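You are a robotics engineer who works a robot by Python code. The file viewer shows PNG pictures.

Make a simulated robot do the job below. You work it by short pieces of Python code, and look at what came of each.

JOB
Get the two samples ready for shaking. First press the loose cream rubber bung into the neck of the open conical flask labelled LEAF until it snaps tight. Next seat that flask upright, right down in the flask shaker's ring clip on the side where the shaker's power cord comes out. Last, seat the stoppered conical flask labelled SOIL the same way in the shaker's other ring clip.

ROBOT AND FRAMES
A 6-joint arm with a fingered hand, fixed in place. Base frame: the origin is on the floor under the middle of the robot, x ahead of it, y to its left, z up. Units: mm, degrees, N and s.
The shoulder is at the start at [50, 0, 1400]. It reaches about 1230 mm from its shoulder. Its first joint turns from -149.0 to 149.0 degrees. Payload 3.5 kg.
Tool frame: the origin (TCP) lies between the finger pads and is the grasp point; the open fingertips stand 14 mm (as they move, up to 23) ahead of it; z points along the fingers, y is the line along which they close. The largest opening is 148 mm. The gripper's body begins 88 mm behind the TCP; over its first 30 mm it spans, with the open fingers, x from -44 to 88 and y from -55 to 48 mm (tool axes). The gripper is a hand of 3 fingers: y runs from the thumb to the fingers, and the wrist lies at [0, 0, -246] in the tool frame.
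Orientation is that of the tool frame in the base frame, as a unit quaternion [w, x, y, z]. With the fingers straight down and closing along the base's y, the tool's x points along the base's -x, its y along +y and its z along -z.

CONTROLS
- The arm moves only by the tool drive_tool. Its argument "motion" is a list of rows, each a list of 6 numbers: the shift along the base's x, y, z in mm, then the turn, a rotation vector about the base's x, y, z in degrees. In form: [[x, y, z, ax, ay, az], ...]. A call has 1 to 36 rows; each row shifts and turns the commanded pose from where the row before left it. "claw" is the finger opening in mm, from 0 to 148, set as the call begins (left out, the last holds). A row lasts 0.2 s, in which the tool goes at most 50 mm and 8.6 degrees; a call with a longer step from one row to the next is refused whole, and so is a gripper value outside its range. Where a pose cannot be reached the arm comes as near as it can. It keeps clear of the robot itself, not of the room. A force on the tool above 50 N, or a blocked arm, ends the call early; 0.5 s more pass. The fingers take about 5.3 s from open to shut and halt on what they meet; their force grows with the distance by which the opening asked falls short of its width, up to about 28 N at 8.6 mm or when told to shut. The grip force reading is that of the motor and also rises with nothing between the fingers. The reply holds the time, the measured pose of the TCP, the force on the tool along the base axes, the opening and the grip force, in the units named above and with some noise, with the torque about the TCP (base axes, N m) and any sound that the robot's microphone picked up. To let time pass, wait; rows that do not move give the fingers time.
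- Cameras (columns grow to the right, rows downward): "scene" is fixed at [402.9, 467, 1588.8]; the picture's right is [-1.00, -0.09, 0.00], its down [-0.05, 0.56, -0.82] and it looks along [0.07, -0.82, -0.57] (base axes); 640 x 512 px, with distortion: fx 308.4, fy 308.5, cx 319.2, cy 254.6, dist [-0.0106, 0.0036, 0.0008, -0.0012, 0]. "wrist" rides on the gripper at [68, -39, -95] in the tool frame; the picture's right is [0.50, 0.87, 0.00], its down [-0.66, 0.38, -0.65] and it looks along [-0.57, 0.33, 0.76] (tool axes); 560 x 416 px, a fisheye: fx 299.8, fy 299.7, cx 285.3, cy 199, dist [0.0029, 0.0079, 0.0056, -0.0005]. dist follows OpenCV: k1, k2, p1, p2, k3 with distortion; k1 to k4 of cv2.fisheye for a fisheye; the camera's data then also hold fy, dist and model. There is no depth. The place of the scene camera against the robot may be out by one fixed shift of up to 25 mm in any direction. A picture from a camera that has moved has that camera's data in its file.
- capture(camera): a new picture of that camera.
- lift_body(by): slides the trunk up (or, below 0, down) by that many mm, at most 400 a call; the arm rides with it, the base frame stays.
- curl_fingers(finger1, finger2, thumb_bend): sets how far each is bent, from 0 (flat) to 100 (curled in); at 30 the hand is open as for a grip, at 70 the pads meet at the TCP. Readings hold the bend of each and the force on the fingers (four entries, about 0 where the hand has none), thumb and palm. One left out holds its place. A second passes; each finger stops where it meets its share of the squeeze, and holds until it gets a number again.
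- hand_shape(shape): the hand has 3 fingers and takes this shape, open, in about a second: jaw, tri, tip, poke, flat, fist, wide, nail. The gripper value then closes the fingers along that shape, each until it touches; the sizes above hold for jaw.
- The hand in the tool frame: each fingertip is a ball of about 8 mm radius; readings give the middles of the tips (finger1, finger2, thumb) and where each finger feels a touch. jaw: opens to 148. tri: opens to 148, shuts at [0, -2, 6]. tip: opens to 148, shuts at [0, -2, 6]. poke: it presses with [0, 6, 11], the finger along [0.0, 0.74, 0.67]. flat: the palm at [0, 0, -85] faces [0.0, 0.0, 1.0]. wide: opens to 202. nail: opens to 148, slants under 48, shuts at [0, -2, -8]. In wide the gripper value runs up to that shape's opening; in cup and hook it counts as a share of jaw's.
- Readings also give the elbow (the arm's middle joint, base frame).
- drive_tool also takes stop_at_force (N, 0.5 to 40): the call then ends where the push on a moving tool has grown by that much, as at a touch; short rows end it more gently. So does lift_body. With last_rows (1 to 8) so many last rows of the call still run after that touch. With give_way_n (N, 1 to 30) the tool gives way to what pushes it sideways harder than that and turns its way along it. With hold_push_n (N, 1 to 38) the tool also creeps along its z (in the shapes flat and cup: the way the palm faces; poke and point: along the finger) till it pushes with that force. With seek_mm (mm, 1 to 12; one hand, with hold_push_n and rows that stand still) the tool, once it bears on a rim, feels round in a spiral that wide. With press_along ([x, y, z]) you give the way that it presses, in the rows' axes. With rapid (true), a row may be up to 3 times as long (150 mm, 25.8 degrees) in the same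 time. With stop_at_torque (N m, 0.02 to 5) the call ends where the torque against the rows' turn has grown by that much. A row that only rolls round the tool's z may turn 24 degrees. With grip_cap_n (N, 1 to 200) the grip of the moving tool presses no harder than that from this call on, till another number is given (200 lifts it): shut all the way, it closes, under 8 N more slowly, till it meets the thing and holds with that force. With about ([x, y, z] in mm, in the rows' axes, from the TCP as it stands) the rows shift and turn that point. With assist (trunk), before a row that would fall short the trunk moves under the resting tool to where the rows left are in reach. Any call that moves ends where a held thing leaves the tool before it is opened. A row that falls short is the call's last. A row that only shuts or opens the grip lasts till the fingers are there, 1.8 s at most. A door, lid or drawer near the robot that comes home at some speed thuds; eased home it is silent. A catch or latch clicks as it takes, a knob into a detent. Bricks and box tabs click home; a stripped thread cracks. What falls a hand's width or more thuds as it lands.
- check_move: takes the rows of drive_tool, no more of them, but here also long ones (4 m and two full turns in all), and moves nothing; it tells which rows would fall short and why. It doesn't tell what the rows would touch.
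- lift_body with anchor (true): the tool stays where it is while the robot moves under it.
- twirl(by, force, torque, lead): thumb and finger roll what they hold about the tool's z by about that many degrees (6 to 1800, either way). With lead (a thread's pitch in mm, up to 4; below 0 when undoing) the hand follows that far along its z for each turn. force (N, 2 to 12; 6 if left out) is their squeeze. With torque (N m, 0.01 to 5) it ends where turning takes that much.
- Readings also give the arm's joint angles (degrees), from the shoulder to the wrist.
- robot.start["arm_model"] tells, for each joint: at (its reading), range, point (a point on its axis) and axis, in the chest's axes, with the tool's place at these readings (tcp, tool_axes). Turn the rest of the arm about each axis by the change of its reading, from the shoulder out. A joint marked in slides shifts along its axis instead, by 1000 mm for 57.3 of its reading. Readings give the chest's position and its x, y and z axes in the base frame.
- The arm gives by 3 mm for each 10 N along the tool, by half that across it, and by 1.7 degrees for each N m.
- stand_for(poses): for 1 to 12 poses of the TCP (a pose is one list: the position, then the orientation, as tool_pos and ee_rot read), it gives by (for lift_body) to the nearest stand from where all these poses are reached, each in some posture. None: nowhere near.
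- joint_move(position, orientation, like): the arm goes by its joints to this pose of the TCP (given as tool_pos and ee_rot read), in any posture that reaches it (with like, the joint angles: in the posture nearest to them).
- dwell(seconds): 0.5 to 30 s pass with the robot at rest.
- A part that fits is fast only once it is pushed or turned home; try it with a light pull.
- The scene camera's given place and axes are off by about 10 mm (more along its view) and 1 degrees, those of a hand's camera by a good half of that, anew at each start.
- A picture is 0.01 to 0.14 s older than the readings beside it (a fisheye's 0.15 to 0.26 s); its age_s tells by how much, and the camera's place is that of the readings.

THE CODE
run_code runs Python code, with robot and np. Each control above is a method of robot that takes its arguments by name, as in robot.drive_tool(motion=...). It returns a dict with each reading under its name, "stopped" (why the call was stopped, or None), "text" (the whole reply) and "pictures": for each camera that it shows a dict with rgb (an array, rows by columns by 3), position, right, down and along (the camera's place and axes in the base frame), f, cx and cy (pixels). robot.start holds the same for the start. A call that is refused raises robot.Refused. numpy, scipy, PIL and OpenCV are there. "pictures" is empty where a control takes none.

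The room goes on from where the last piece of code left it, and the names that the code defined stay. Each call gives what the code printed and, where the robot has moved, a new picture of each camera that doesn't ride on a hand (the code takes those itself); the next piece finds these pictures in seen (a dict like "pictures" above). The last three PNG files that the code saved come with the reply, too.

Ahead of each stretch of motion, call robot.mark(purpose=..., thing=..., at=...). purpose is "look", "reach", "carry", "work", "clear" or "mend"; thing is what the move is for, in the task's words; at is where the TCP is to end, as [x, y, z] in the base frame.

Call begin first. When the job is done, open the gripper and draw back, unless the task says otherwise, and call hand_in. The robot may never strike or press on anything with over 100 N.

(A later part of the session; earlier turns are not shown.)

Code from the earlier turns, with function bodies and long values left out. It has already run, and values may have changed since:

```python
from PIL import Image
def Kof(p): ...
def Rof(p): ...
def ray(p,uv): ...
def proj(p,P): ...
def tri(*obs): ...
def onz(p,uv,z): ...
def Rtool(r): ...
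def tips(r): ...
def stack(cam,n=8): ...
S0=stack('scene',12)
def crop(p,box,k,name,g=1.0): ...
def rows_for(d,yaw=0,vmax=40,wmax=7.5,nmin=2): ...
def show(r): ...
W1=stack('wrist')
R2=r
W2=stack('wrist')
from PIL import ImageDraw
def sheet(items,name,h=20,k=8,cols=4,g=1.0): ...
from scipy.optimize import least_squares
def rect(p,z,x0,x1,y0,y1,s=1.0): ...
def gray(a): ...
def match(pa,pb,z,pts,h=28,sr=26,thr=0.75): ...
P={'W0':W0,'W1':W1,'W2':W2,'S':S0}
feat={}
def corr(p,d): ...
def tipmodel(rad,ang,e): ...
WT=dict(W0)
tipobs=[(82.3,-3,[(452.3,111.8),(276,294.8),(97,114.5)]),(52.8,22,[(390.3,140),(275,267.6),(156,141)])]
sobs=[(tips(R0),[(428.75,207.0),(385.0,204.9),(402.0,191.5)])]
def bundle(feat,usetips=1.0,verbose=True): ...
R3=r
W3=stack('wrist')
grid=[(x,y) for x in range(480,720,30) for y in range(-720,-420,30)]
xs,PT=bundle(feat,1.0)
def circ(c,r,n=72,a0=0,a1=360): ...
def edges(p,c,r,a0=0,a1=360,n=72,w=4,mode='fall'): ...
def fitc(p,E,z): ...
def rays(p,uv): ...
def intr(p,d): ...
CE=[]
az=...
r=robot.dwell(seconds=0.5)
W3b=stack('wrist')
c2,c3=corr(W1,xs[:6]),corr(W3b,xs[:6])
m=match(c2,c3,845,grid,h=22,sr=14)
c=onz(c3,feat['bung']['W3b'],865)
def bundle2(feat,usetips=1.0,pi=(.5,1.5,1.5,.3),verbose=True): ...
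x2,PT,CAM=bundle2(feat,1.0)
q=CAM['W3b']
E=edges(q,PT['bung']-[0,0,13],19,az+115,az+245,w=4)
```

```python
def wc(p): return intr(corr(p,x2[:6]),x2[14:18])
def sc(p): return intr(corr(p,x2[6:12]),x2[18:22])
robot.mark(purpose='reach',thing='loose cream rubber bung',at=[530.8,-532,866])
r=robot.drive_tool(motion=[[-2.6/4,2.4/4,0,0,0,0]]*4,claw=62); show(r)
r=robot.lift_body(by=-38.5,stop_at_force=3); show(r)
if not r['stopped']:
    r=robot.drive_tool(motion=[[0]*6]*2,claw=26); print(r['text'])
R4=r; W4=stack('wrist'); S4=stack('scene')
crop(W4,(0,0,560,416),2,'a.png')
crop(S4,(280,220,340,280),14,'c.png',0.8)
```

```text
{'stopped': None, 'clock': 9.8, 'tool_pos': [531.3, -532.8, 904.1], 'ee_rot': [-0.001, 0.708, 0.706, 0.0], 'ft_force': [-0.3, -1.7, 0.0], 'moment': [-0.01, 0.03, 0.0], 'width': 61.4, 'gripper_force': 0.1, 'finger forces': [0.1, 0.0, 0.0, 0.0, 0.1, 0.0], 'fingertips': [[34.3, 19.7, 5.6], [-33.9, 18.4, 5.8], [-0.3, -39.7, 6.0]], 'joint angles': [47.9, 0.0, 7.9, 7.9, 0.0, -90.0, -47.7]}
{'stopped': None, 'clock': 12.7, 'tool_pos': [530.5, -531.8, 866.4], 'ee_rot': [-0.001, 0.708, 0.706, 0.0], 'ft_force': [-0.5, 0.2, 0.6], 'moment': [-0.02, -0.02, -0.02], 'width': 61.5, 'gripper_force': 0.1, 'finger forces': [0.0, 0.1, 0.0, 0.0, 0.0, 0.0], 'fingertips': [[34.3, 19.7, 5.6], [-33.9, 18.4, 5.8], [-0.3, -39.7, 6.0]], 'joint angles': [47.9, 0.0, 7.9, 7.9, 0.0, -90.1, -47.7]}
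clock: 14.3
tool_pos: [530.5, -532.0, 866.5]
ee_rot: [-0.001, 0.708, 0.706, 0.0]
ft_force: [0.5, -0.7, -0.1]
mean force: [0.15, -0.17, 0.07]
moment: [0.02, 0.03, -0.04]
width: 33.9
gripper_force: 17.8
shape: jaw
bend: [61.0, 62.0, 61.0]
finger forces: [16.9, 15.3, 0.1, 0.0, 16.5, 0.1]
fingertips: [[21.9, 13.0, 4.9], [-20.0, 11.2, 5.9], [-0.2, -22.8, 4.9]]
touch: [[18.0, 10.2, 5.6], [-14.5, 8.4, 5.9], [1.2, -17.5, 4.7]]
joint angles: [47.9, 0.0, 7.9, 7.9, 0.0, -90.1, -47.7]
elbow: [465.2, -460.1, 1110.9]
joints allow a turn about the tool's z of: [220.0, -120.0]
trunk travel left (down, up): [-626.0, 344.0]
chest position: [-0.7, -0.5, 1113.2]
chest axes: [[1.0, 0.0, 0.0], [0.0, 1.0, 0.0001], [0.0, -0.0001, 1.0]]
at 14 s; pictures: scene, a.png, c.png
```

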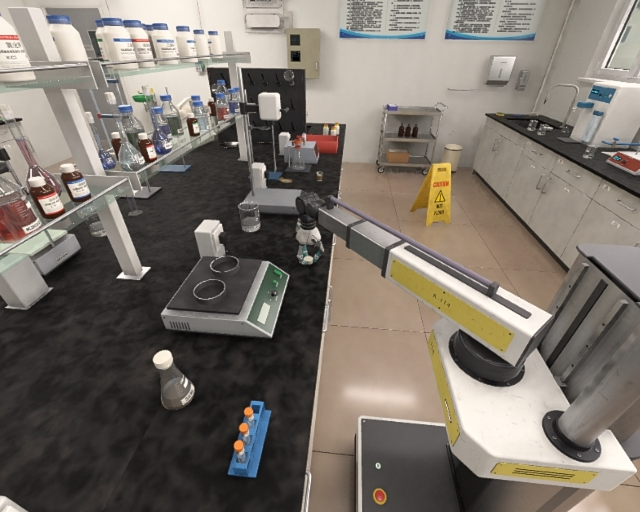

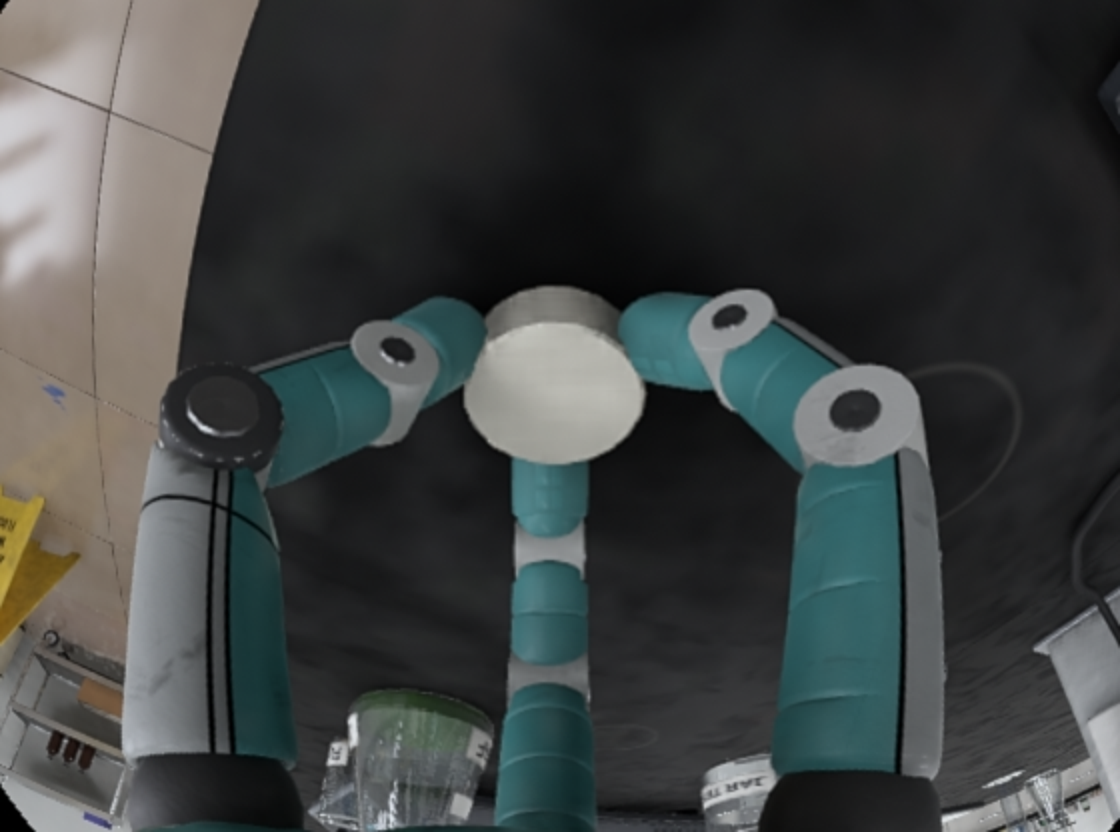

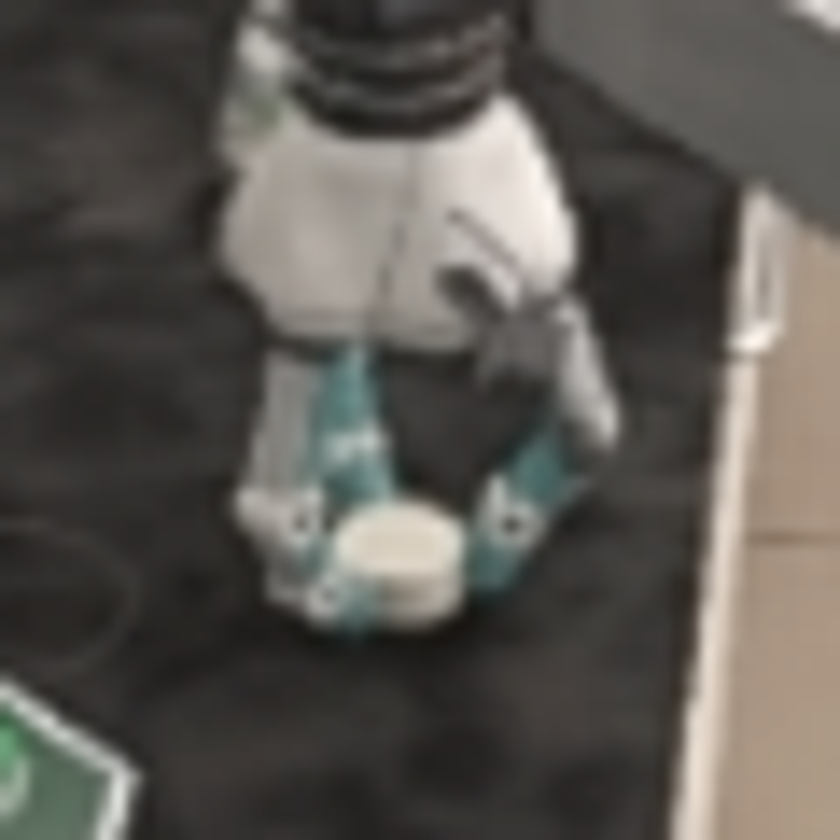

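```python
q=wc(W4); E=edges(q,[530.8,-531.5,865.4],19,az-100,az+100,w=6); print([fitc(q,E,z) for z in (864,866,868)])
robot.mark(purpose='carry',thing='cream rubber bung to the neck of the LEAF flask',at=[583,-775.5,1030])
r=robot.lift_body(by=164); show(r)
R5=r; W5=stack('wrist'); S5=stack('scene')
crop(W5,(0,0,560,416),2,'a.png')
if not r['stopped'] and r['width']>30:
    r=robot.drive_tool(motion=rows_for([583-530.7,-775.5+532,0],60)+[[0]*6]); print(r['text'])
    R6=r; W6=stack('wrist'); S6=stack('scene')
    crop(W6,(0,0,560,416),2,'b.png')
    crop(S6,(270,170,340,240),14,'c.png',0.8)
```

```text
[(array([ 533.71, -534.92,   19.56]), np.float64(0.1)), (array([ 532.94, -533.41,   19.17]), np.float64(0.1)), (array([ 532.16, -531.9 ,   18.77]), np.float64(0.1))]
{'stopped': None, 'clock': 16.7, 'tool_pos': [530.6, -532.1, 1029.0], 'ee_rot': [-0.001, 0.708, 0.706, 0.0], 'ft_force': [1.1, 0.4, -0.3], 'moment': [0.03, -0.01, -0.01], 'width': 33.9, 'gripper_force': 17.7, 'finger forces': [17.3, 14.3, 0.0, 0.0, 17.0, 0.1], 'fingertips': [[21.9, 13.0, 4.9], [-19.1, 11.2, 4.9], [-0.2, -22.8, 4.9]], 'joint angles': [47.9, 0.0, 8.0, 8.0, 0.0, -90.1, -47.7]}
clock: 19.6
tool_pos: [584.4, -775.6, 1030.1]
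ee_rot: [-0.001, 0.26, 0.966, -0.002]
ft_force: [-0.3, -0.4, -0.3]
moment: [-0.02, 0.0, -0.02]
width: 33.9
gripper_force: 17.6
shape: jaw
bend: [61.0, 63.0, 61.0]
finger forces: [17.7, 13.5, 0.0, 0.1, 17.6, 0.1]
fingertips: [[21.9, 12.3, 4.1], [-19.1, 11.2, 4.9], [-0.2, -22.8, 4.9]]
touch: [[18.1, 9.2, 5.5], [-15.5, 9.2, 5.3], [1.8, -19.1, 4.6]]
joint angles: [55.4, 0.0, 14.4, 14.4, -0.2, -90.0, -115.3]
elbow: [528.1, -691.8, 1275.0]
joints allow a turn about the tool's z of: [280.0, -50.0]
trunk travel left (down, up): [-790.0, 180.0]
chest position: [-0.3, -0.6, 1275.5]
chest axes: [[1.0, 0.0, 0.0], [0.0, 1.0, 0.0001], [0.0, -0.0001, 1.0]]
at 20 s; pictures: scene, a.png, b.png, c.png
```

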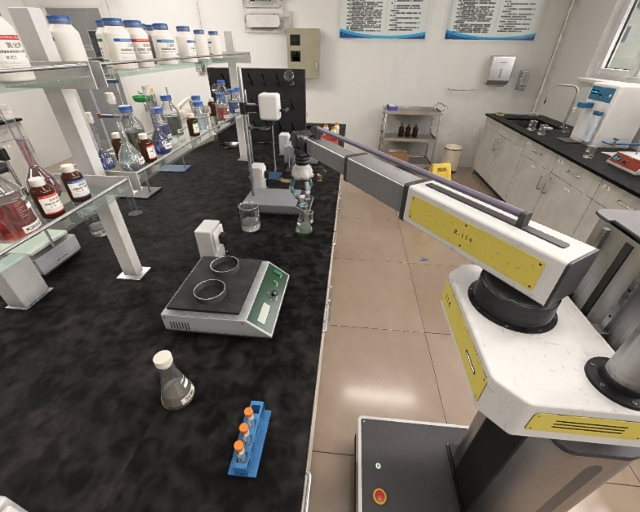

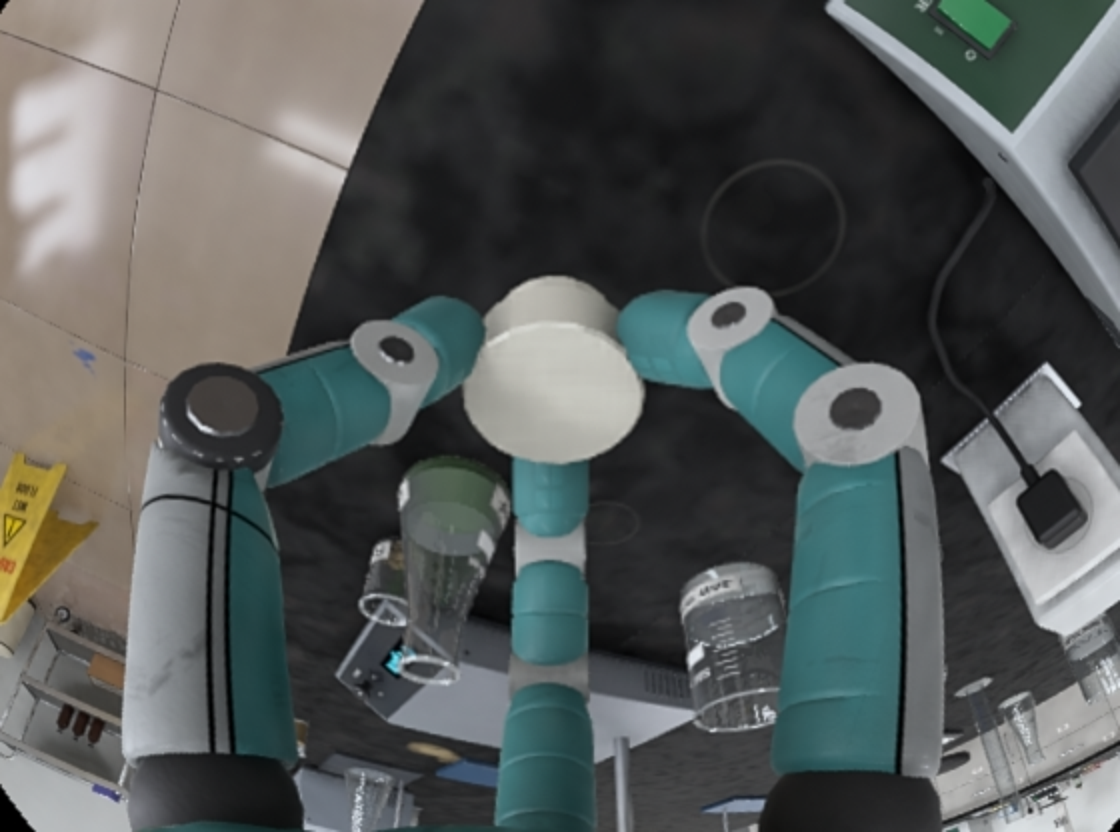

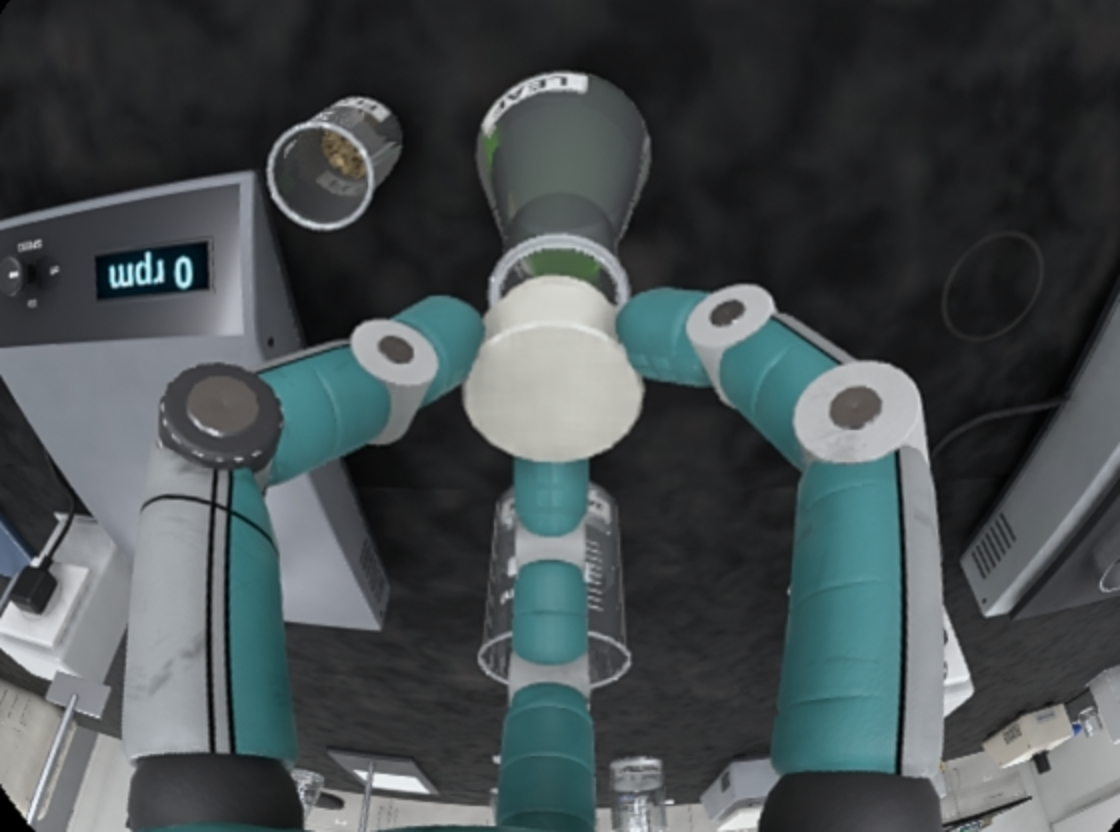

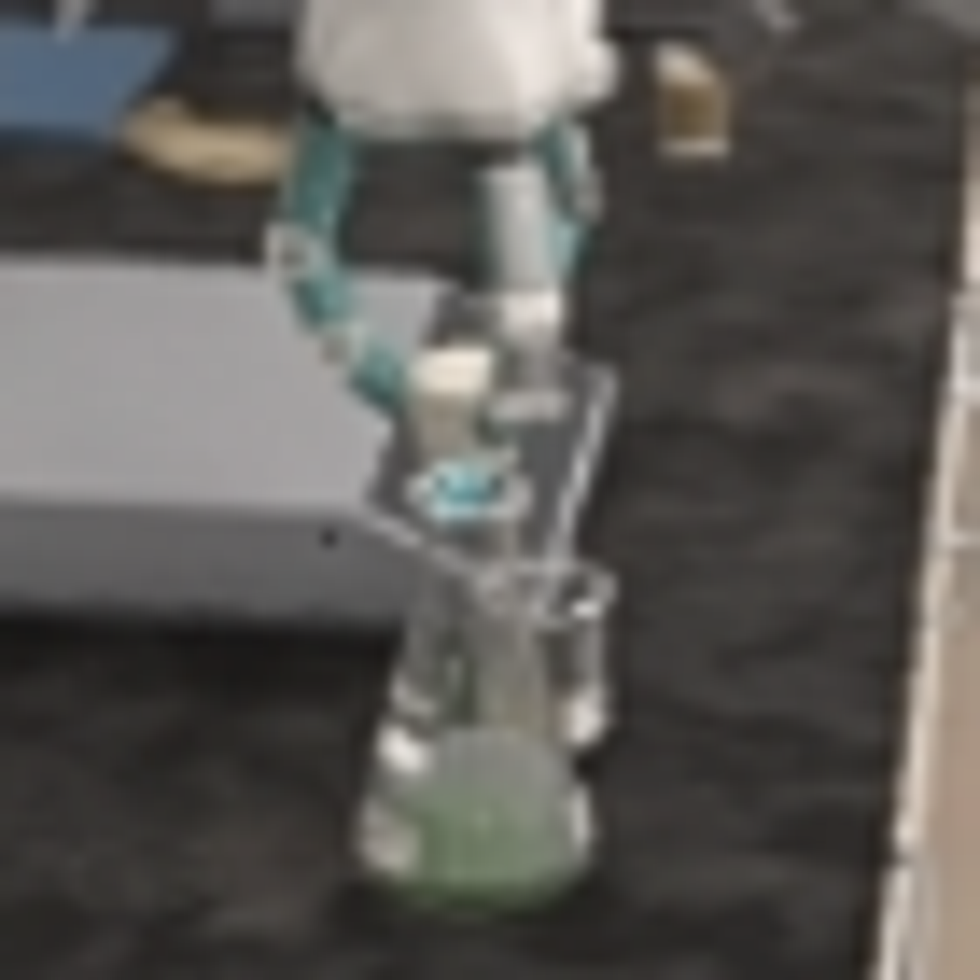

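```python
print(W6['position'],W6['along'],W6['right'])
q=wc(W6); print(q['position'])
Eb=edges(q,[586,-775.5,1031],19,-100,100,w=5)
for z in (1029,1031,1033): print('bung top',z,fitc(q,Eb,z))
Em=edges(q,[583,-775.5,989],19,95,265,w=5)
for z in (985,987,989,991): print('mouth outer',z,fitc(q,Em,z))
Ep=edges(q,[586,-775.5,1006],15,150,210,w=4)
for z in (1004,1008,1012): print('plug',z,fitc(q,Ep,z))
def over(p,curves,box,k,name,pts=(),g=1.0):
    a=(255*(p['rgb']/255.)**g).astype(np.uint8)
    im=Image.fromarray(a).crop(box); im=im.resize((im.width*k,im.height*k),Image.BICUBIC); d=ImageDraw.Draw(im)
    for C in curves:
        for u,v in (proj(p,C)-box[:2]+.5)*k: d.ellipse((u-1,v-1,u+1,v+1),fill='red')
    for E in pts:
        for u,v in (E-np.array(box[:2])+.5)*k: d.ellipse((u-1,v-1,u+1,v+1),fill='blue')
    im.save(name)
over(q,[circ([583,-775.2,860],41)],(210,25,350,245),5,'a.png',[Eb,Em,Ep])
sheet([(W5,(214,333.5)),(W5,(485,27)),(W5,(506.5,66)),(W5,(78,45)),(W6,(134.7,170.7)),(W1,(251.5,268.5)),(W2,(230,343.3)),(W5,(235.7,327.5)),(S6,(293,207.9)),(W6,(127,85.5)),(W2,(187.5,318)),(W5,(194.5,300))],'b.png',h=18)
```

```text
[ 507.1 -776.9 1126. ] [ 0.6522 -0.002  -0.758 ] [ 0.0014  1.     -0.0014]
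[ 504.68128325 -771.59784825 1126.44776582]
bung top 1029 (array([ 586.66, -775.87,   19.21]), np.float64(0.07))
bung top 1031 (array([ 584.97, -775.78,   18.81]), np.float64(0.07))
bung top 1033 (array([ 583.29, -775.69,   18.42]), np.float64(0.06))
mouth outer 985 (array([ 587.72, -775.23,   19.44]), np.float64(0.06))
mouth outer 987 (array([ 586.55, -775.18,   19.17]), np.float64(0.06))
mouth outer 989 (array([ 585.37, -775.13,   18.89]), np.float64(0.06))
mouth outer 991 (array([ 584.2 , -775.08,   18.62]), np.float64(0.06))
plug 1004 (array([ 585.75, -775.79,   15.47]), np.float64(0.06))
plug 1008 (array([ 583.1 , -775.66,   14.96]), np.float64(0.06))
plug 1012 (array([ 580.45, -775.52,   14.46]), np.float64(0.06))
at 20 s; pictures: a.png, b.png
```

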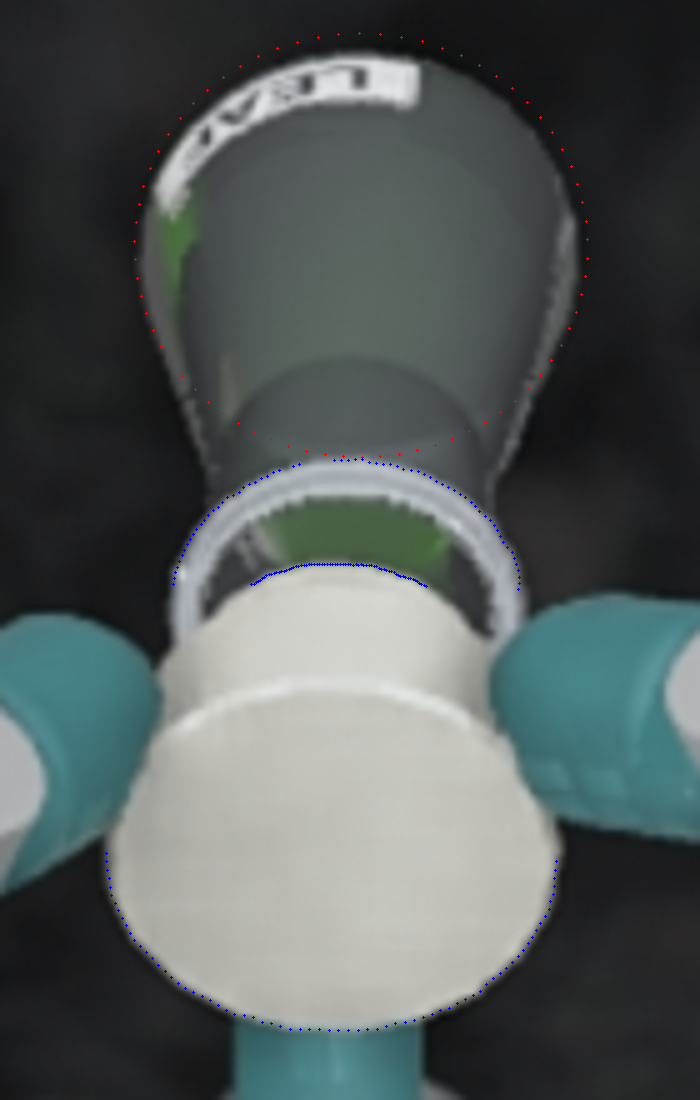

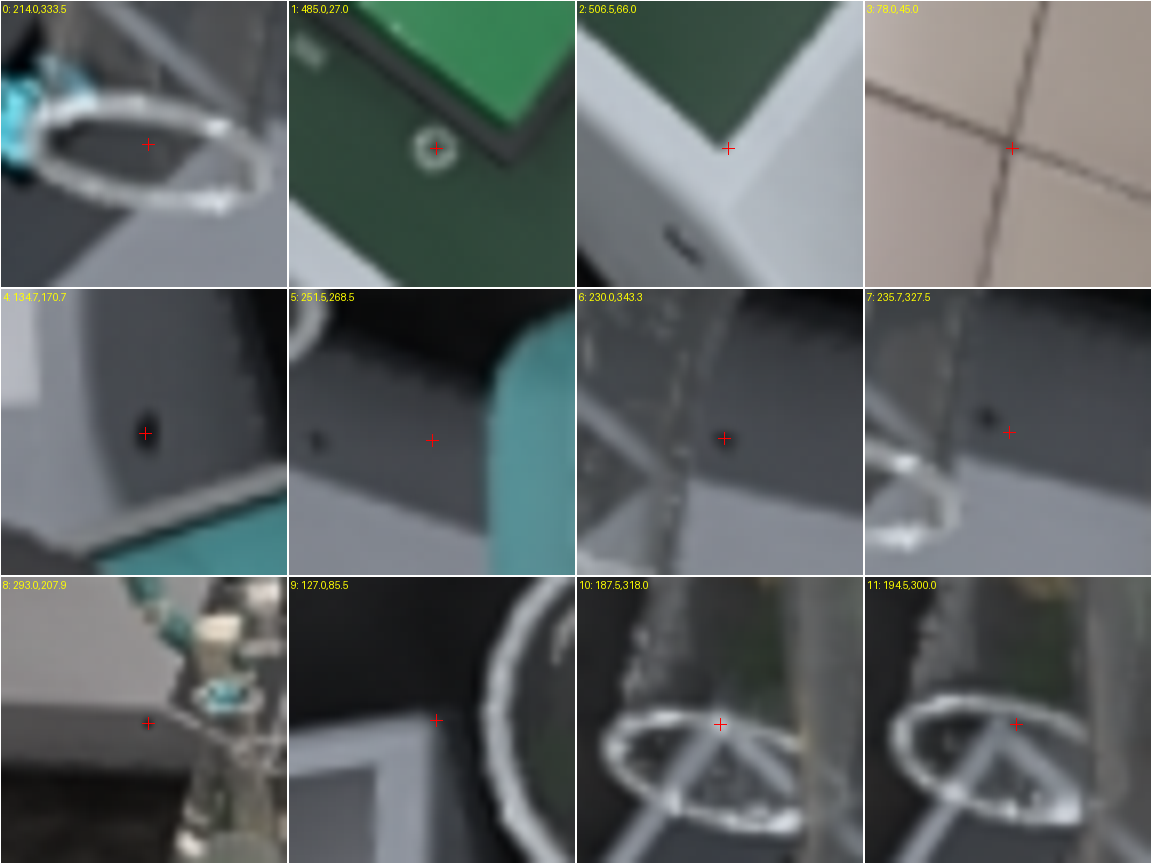

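```python
W5['position']=W5['position']-[0,0,9]; W5['sz']=4
P['W5']=W5; P['W6']=W6; W6['sxy']=0.8; W5['sxy']=0.7
feat['mouth']['W5']=(214.2,334.6); feat['O']['W5']=(484.8,27); feat['gc']['W5']=(505.7,66.4); feat['floor']['W5']=(77.4,44.5); feat['screw']['W5']=(500.8,78.2)
feat['scr2']={'W6':(134.9,170.4),'W1':(237.2,268.6),'W2':(230.1,343.4),'W5':(233,325.7),'S':(293,207.9)}
feat['mouth']['W6']=tuple(proj(q,[585.4,-775.1,989])[0])
CE=[c for c in CE if c[0]!='mouth']
Eo=edges(q,[585.4,-775.1,989],19,95,265,n=24,w=3); Ei=edges(q,[585.4,-775.1,989],15.5,105,255,n=24,w=3,mode='rise')
print(fitc(q,Eo,989),fitc(q,Ei,989))
a,b=fitc(q,Eo,989)[0],fitc(q,Ei,989)[0]; m_=(a+b)/2
CE.append(('mouth','W6',proj(q,circ([m_[0],m_[1],989],m_[2],20,100,260))))
for k in ('W1','W2','W5'):
    CE.append(('mouth',k,edges(wc(P[k]),PT['mouth'],17.2,n=16,w=3,mode='ridge')))
c2,c3=wc(W1),wc(W6)
grid=[(x,y) for x in range(490,760,35) for y in range(-850,-560,35)]
m=match(c2,c3,850,grid,h=25,sr=8)
for g,a in zip(grid,m):
    if a: feat['b6%d_%d'%g]={'W1':proj(c2,[*g,850])[0],'W6':a[0]}
print(np.mean([a[1:3] for a in m if a],0),sum(a is not None for a in m))
x2,PT,CAM=bundle2(feat,1.0)
q=CAM['W6']
for z in (1029,1030,1031): print('bung top',z,fitc(q,Eb,z))
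```

```text
(array([ 585.31, -775.13,   18.82]), np.float64(0.08)) (array([ 586.31, -775.19,   15.96]), np.float64(0.16))
[1.30218972 1.51189732] 17
wrist [ 0.54  0.11 -0.03  5.3  -1.84 -2.27] [0.21 0.22 0.11 0.42 0.7  1.11] [-0.14  0.19  0.27 -0.08] scene [  0.04  -0.09  -0.46   6.23  11.21 -21.17] [-0.19 -0.15  0.09 -0.  ] bench 851.1 1.2 e 1.8 r {'bung': np.float64(18.91), 'mouth': np.float64(16.93)} cost 301.4624053901283
{'W0': 0.24, 'W1': 0.43, 'W2': 0.38, 'S': 0.15, 'W3': 0.35, 'W3b': 0.24, 'W5': 1.92, 'W6': 0.2, 't82': [[0.1, 0.8], [0.5, -0.2], [-0.4, 0.5]], 't52': [[-1.1, 0.2], [0.4, -0.1], [0.6, 0.3]]}
[[ 0.02 -0.02 -0.02  0.09 -0.24  0.04]
 [ 0.02  0.21 -0.41 -0.36  0.25  0.07]
 [-0.1  -0.02 -0.07  0.34  0.22  0.67]
 [ 0.03  0.    0.05 -0.22 -0.37  0.97]
 [ 0.   -0.05  0.01 -0.1  -0.31  0.18]
 [ 0.06  0.    0.56  3.81  2.48  1.66]
 [-0.04 -0.01  0.03 -0.88 -0.15 -0.56]]
bung [ 530.8 -532.   866.1] [0.4 0.5 1.2]
floor [-195.4 -986.4    0. ] [3.3 2.7 1. ]
O [ 635.7 -390.5  907.6] [1.1 0.8 1.8]
gc [ 660.3 -404.7  927.5] [1.2 0.8 1.7]
screw [ 671.1 -412.8  919.4] [1.6 0.8 2. ]
mouth [ 583.4 -775.2  990.6] [0.6 0.6 1.2]
soiltop [ 784.8   83.1 1008.4] [3.3 3.  2.3]
corner+ [ 589.4 -113.3  868.7] [2.2 2.  2.1]
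scr2 [ 657.3 -922.2  898.9] [1.3 1.5 1.8]
bung top 1029 (array([ 585.42, -775.95,   19.16]), np.float64(0.07))
bung top 1030 (array([ 584.58, -775.91,   18.96]), np.float64(0.07))
bung top 1031 (array([ 583.73, -775.87,   18.76]), np.float64(0.07))
at 20 s; pictures: none, as the robot has not moved
```

```python
robot.mark(purpose='work',thing='press the cream rubber bung into the neck of the LEAF flask',at=[583.5,-775.5,1005])
r=robot.lift_body(by=-28,stop_at_force=10); print(r['text'])
R7=r; W7=stack('wrist'); S7=stack('scene')
crop(W7,(170,25,390,245),4,'b.png')
crop(S7,(270,170,340,240),14,'c.png',0.8)
```

```text
clock: 21.9
tool_pos: [583.9, -775.0, 1005.8]
ee_rot: [0.0, 0.26, 0.966, -0.002]
ft_force: [-0.2, 2.0, 1.3]
moment: [0.03, -0.03, -0.01]
width: 33.8
gripper_force: 20.9
shape: jaw
bend: [61.0, 62.0, 61.0]
finger forces: [21.7, 16.7, 0.0, 0.0, 21.5, 0.1]
fingertips: [[20.7, 13.1, 4.2], [-20.1, 10.7, 4.9], [-0.2, -22.8, 4.9]]
touch: [[17.8, 9.6, 4.9], [-16.0, 7.2, 4.6], [0.8, -17.6, 5.3]]
joint angles: [55.4, 0.0, 14.4, 14.4, -0.2, -90.0, -115.3]
elbow: [527.1, -691.1, 1249.4]
trunk travel left (down, up): [-766.0, 204.0]
chest position: [-0.1, 0.2, 1251.6]
chest axes: [[1.0, 0.0001, 0.0002], [-0.0001, 1.0, -0.0002], [-0.0002, 0.0002, 1.0]]
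heard: snap
stopped: the force on the tool changed by as much as was asked; the commanded pose is now the measured one
at 22 s; pictures: scene, b.png, c.png
```

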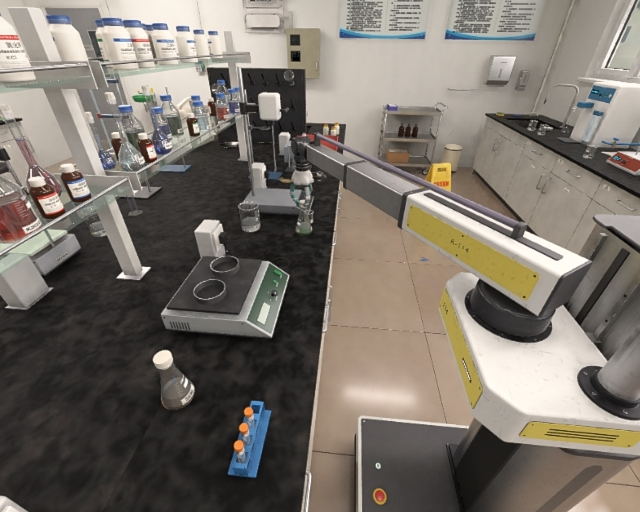

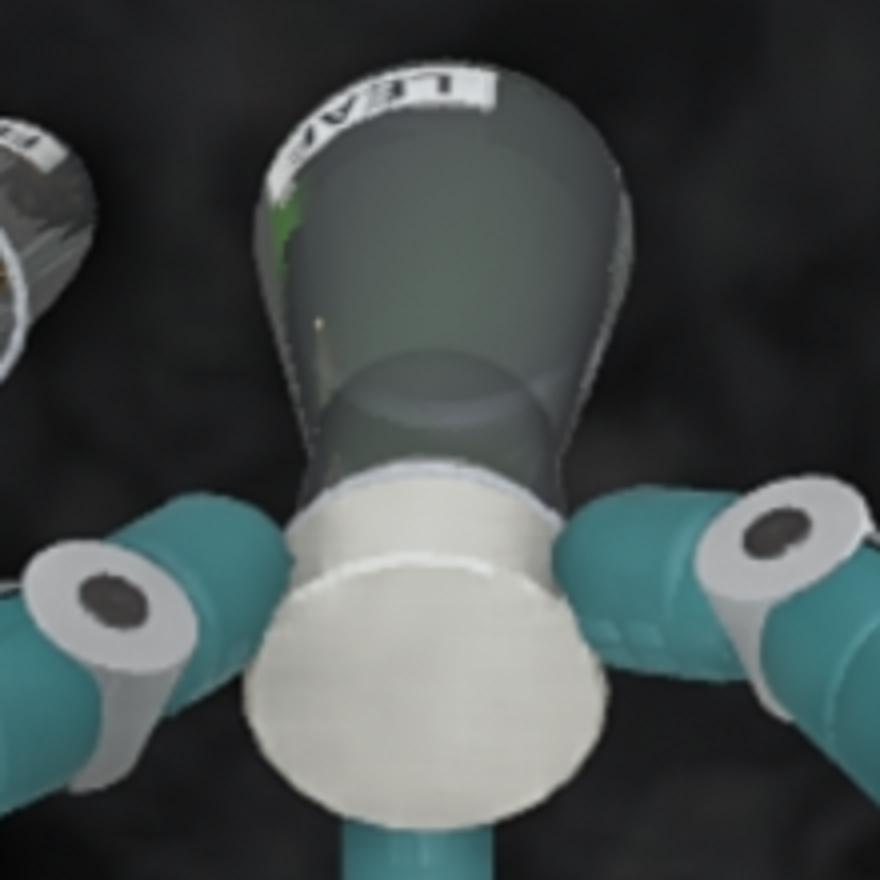

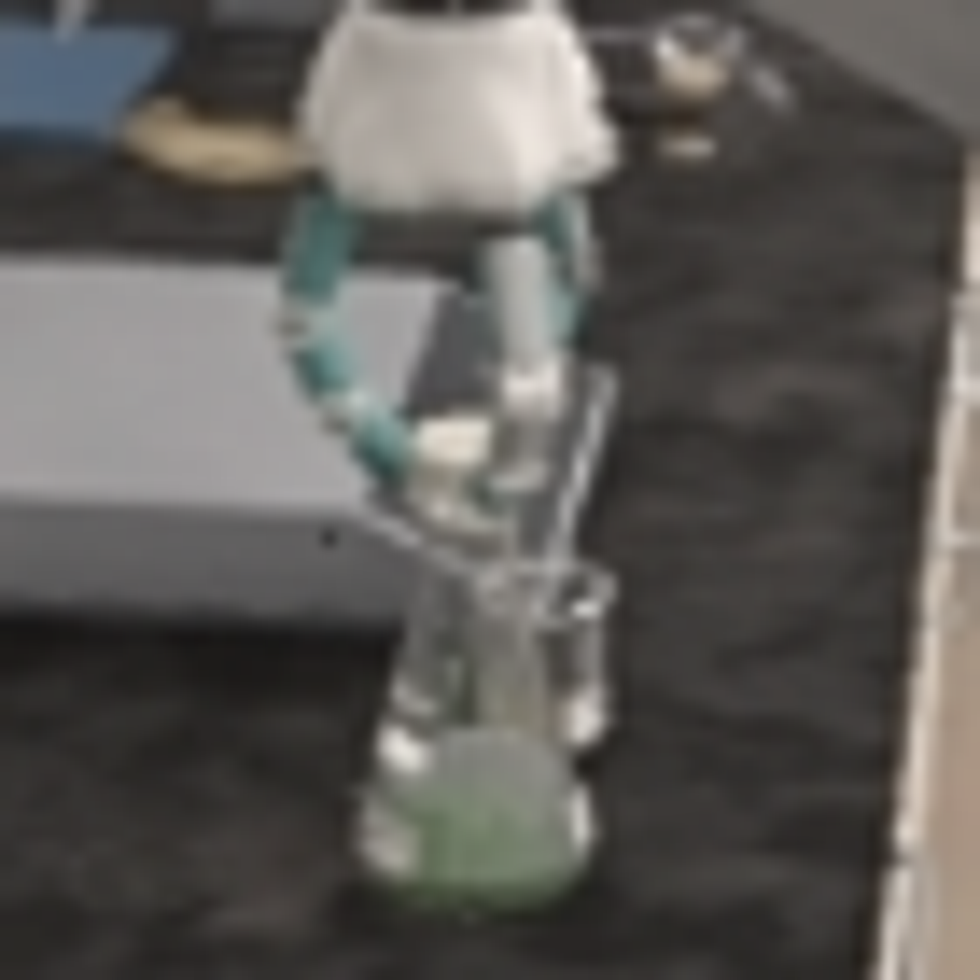

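```python
robot.mark(purpose='work',thing='light pull to check the bung in the LEAF flask',at=[583.9,-775,1009])
r=robot.lift_body(by=3.5,stop_at_force=5); show(r)
r=robot.dwell(seconds=0.5); print(r['text'])
R8=r; W8=stack('wrist')
crop(W8,(170,25,390,245),4,'b.png')
q=wc(W7)
for z in (950,955,960,965): print(z,onz(q,(278.3,112),z))
E=edges(q,[584,-775,868],38,100,260,w=4)
for z in (855,860,865,870,875): print('body',z,fitc(q,E,z))
print('ring',tri((CAM['S'],(140+423/5-.5,180+421/5-.5)),(CAM['W0'],(100+738/6-.5,190+912/6-.5))))
crop(S0,(180,210,260,315),10,'a.png',0.8)
crop(W1,(460,0,560,250),4,'c.png',0.8)
```

```text
{'stopped': None, 'clock': 22.9, 'tool_pos': [585.8, -776.1, 1008.6], 'ee_rot': [-0.001, 0.261, 0.965, -0.002], 'ft_force': [-0.2, 0.0, -1.9], 'moment': [-0.01, -0.02, 0.03], 'width': 33.8, 'gripper_force': 26.0, 'finger forces': [25.7, 19.8, 0.0, 0.0, 25.3, 0.1], 'fingertips': [[20.7, 13.1, 4.2], [-19.2, 10.4, 5.1], [-0.2, -22.8, 4.9]], 'joint angles': [55.4, 0.0, 14.4, 14.4, -0.2, -90.0, -115.2]}
clock: 23.4
tool_pos: [585.9, -776.0, 1008.7]
ee_rot: [-0.001, 0.261, 0.965, -0.002]
ft_force: [0.5, -0.3, -2.6]
mean force: [-0.16, -0.11, -1.97]
moment: [-0.02, 0.04, -0.02]
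width: 34.7
gripper_force: 27.3
shape: jaw
bend: [61.0, 62.0, 61.0]
finger forces: [25.8, 20.1, 0.1, 0.0, 26.1, 0.0]
fingertips: [[20.7, 13.1, 4.2], [-19.9, 11.2, 5.0], [-0.2, -22.8, 4.9]]
touch: [[18.0, 9.5, 4.8], [-15.2, 9.5, 4.4], [1.2, -17.7, 5.5]]
joint angles: [55.4, 0.0, 14.4, 14.4, -0.2, -90.0, -115.2]
elbow: [530.8, -692.5, 1253.2]
trunk travel left (down, up): [-770.0, 200.0]
chest position: [0.3, -1.3, 1254.7]
chest axes: [[1.0, 0.0, -0.0001], [0.0, 1.0, 0.0003], [0.0001, -0.0003, 1.0]]
950 [ 570.3 -775.1  950. ]
955 [ 568.1 -775.   955. ]
960 [ 565.9 -774.8  960. ]
965 [ 563.8 -774.7  965. ]
body 855 (array([ 587.94, -775.3 ,   40.9 ]), np.float64(0.32))
body 860 (array([ 586.24, -775.21,   40.07]), np.float64(0.31))
body 865 (array([ 584.54, -775.12,   39.24]), np.float64(0.3))
body 870 (array([ 582.84, -775.03,   38.41]), np.float64(0.3))
body 875 (array([ 581.14, -774.94,   37.58]), np.float64(0.29))
ring (array([ 795.1, -328.6,  967. ]), [0.3, 0.3])
at 23 s; pictures: scene, b.png, a.png, c.png
```

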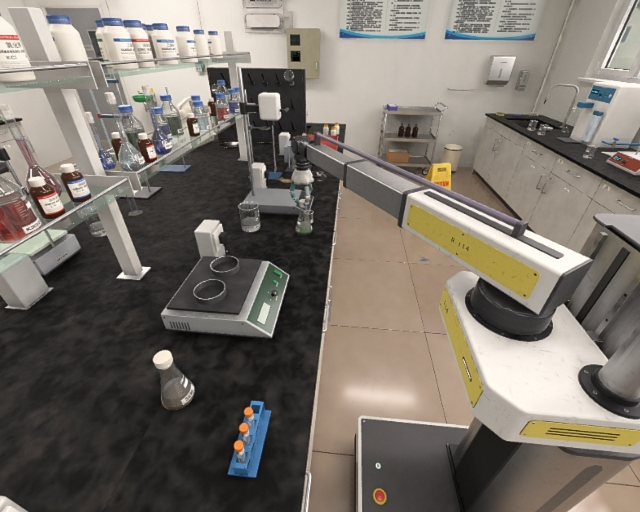

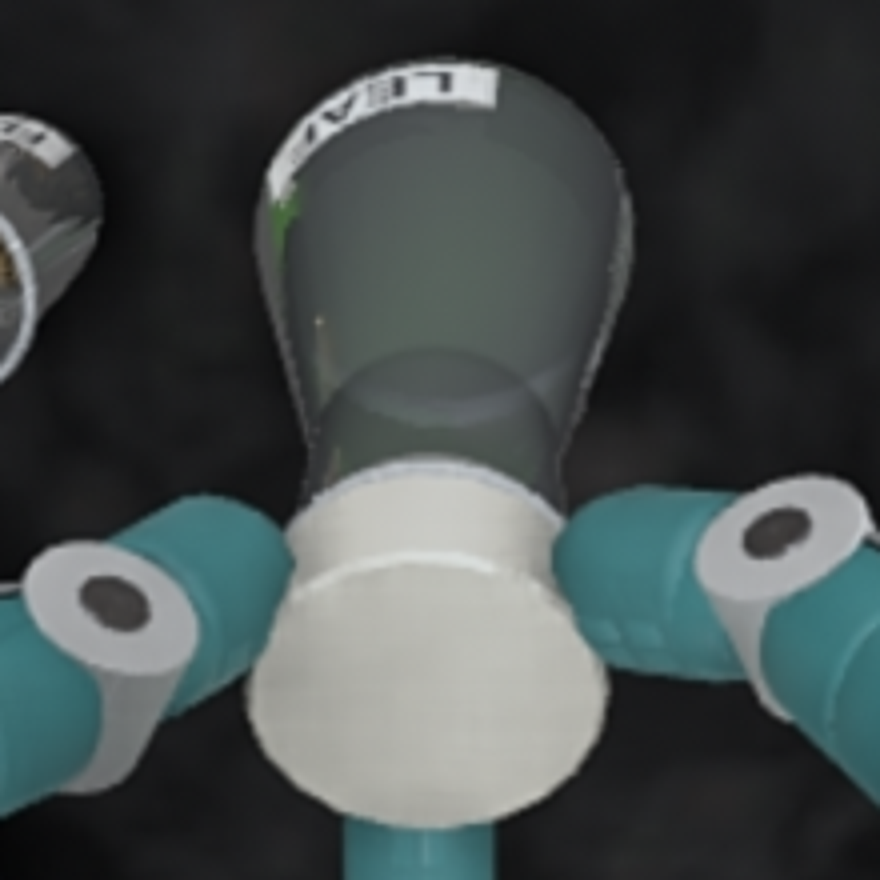

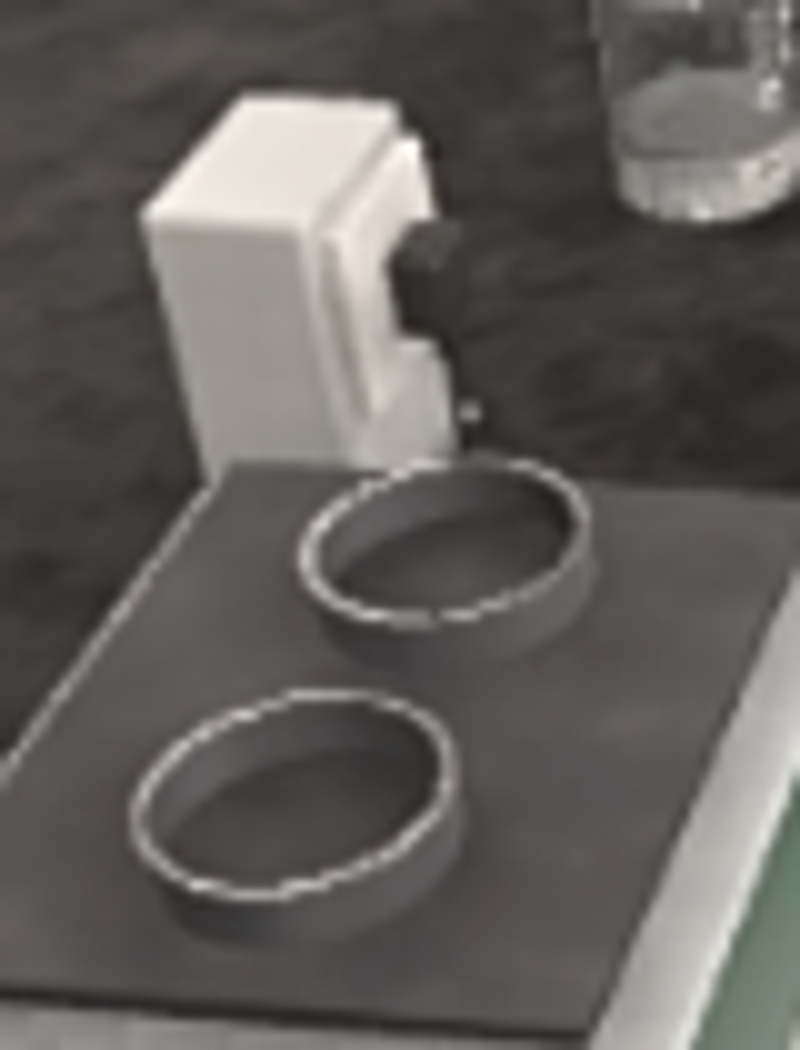

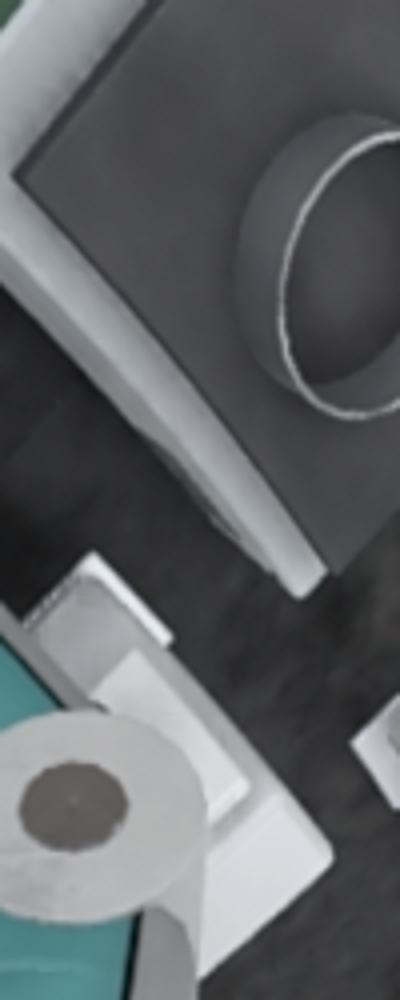

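```python
for k in ('S','W0','W1'):
    a0,a1=(0,360) if k!='W1' else (110,340)
    E=edges(CAM[k],[795,-328.6,967],46,a0,a1,n=30,w=3 if k!='W1' else 5,mode='ridge')
    print(k,[fitc(CAM[k],E,z)[0] for z in (962,967,972)])
c=onz(CAM['S'],(180+295/10-.5,210+792/10-.5),967); E=edges(CAM['S'],c,46,n=30,w=3,mode='ridge'); print('ring2',fitc(CAM['S'],E,967))
print('plate corner',tri((CAM['W1'],(460+15/4-.5,178/4-.5)),(CAM['W0'],(100+680/6-.5,190+712/6-.5)),(CAM['S'],(140+610/5-.5,180+404/5-.5))))
print('post top corner',tri((CAM['W1'],(460+333/4-.5,858/4-.5)),(CAM['S'],(180+310/10-.5,210+225/10-.5))))
print('plug',tri((CAM['W2'],(1080/2,550/2)),(CAM['W0'],(100+270/6,190+810/6))))
robot.mark(purpose='reach',thing='neck of the LEAF flask',at=[585,-775.5,981.5])
r=robot.lift_body(by=-3.4,stop_at_force=3); show(r)
r=robot.drive_tool(motion=[[0]*6],claw=52); show(r)
r=robot.lift_body(by=981.5-r['tool_pos'][2]); show(r)
r=robot.drive_tool(motion=[[0]*6]*2,claw=20,grip_cap_n=20); print(r['text'])
R9=r; W9=stack('wrist'); S9=stack('scene')
crop(W9,(150,25,410,285),4,'b.png')
crop(S9,(270,170,340,240),14,'c.png',0.8)
```

```text
S [array([ 798.69, -338.12,   46.59]), array([ 795.48, -331.54,   46.22]), array([ 792.27, -324.97,   45.85])]
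W0 [array([ 806.32, -323.62,   49.42]), array([ 794.36, -327.47,   48.56]), array([ 782.4 , -331.31,   47.7 ])]
W1 [array([ 801.13, -325.53,   46.59]), array([ 795.87, -327.91,   45.79]), array([ 790.61, -330.29,   44.98])]
ring2 (array([ 796.09, -198.56,   46.19]), np.float64(0.35))
plate corner (array([ 684.1, -395.8,  942.2]), [1.0, 0.9, 0.2])
post top corner (array([ 893.4, -465.1, 1021.8]), [13.5, 13.5])
plug (array([ 874.3, -517.1,  952.3]), [0.7, 0.7])
{'stopped': None, 'clock': 24.4, 'tool_pos': [583.9, -777.5, 1006.4], 'ee_rot': [0.0, 0.261, 0.965, -0.002], 'ft_force': [0.1, -0.2, 0.4], 'moment': [0.04, 0.03, -0.02], 'width': 34.3, 'gripper_force': 18.5, 'finger forces': [24.0, 18.1, 0.0, 0.0, 24.0, 0.1], 'fingertips': [[20.7, 13.1, 4.2], [-19.9, 11.2, 5.0], [-0.2, -22.8, 4.9]], 'joint angles': [55.4, 0.0, 14.4, 14.4, -0.2, -90.0, -115.2]}
{'stopped': None, 'clock': 25.8, 'tool_pos': [584.3, -777.4, 1006.3], 'ee_rot': [-0.001, 0.261, 0.965, -0.002], 'ft_force': [-0.4, -0.3, 0.3], 'moment': [0.0, -0.03, -0.03], 'width': 52.0, 'gripper_force': 0.0, 'finger forces': [0.0, 0.0, 0.1, 0.0, 0.0, 0.0], 'fingertips': [[29.6, 16.7, 6.7], [-30.7, 16.6, 6.2], [-0.2, -33.7, 5.9]], 'joint angles': [55.4, 0.0, 14.4, 14.4, -0.2, -90.0, -115.2]}
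{'stopped': None, 'clock': 26.6, 'tool_pos': [586.3, -777.1, 979.5], 'ee_rot': [-0.001, 0.261, 0.965, -0.002], 'ft_force': [1.2, 0.2, -0.5], 'moment': [0.02, 0.0, 0.01], 'width': 51.9, 'gripper_force': 0.1, 'finger forces': [0.0, 0.0, 0.1, 0.0, 0.0, 0.1], 'fingertips': [[29.6, 16.7, 6.7], [-30.7, 16.6, 6.2], [-0.2, -33.7, 5.9]], 'joint angles': [55.4, 0.0, 14.4, 14.4, -0.2, -90.0, -115.2]}
clock: 28.0
tool_pos: [586.2, -776.6, 980.3]
ee_rot: [-0.001, 0.26, 0.966, -0.002]
ft_force: [-1.0, -0.1, -0.3]
mean force: [-0.27, 0.31, 0.3]
moment: [0.0, 0.02, -0.01]
width: 28.4
gripper_force: 14.4
shape: jaw
bend: [62.0, 63.0, 62.0]
finger forces: [13.7, 12.5, 0.1, 0.1, 13.2, 0.0]
fingertips: [[20.3, 12.0, 6.4], [-19.4, 10.4, 5.8], [0.0, -21.2, 5.7]]
touch: [[15.0, 9.8, 5.7], [-13.5, 8.8, 6.2], [0.6, -15.7, 5.7]]
joint angles: [55.4, 0.0, 14.4, 14.4, -0.2, -90.0, -115.2]
elbow: [526.0, -692.4, 1225.0]
joints allow a turn about the tool's z of: [280.0, -50.0]
trunk travel left (down, up): [-742.0, 228.0]
chest position: [-0.3, -0.5, 1227.1]
chest axes: [[1.0, 0.0, -0.0001], [0.0, 1.0, 0.0002], [0.0001, -0.0002, 1.0]]
at 28 s; pictures: scene, b.png, c.png
```

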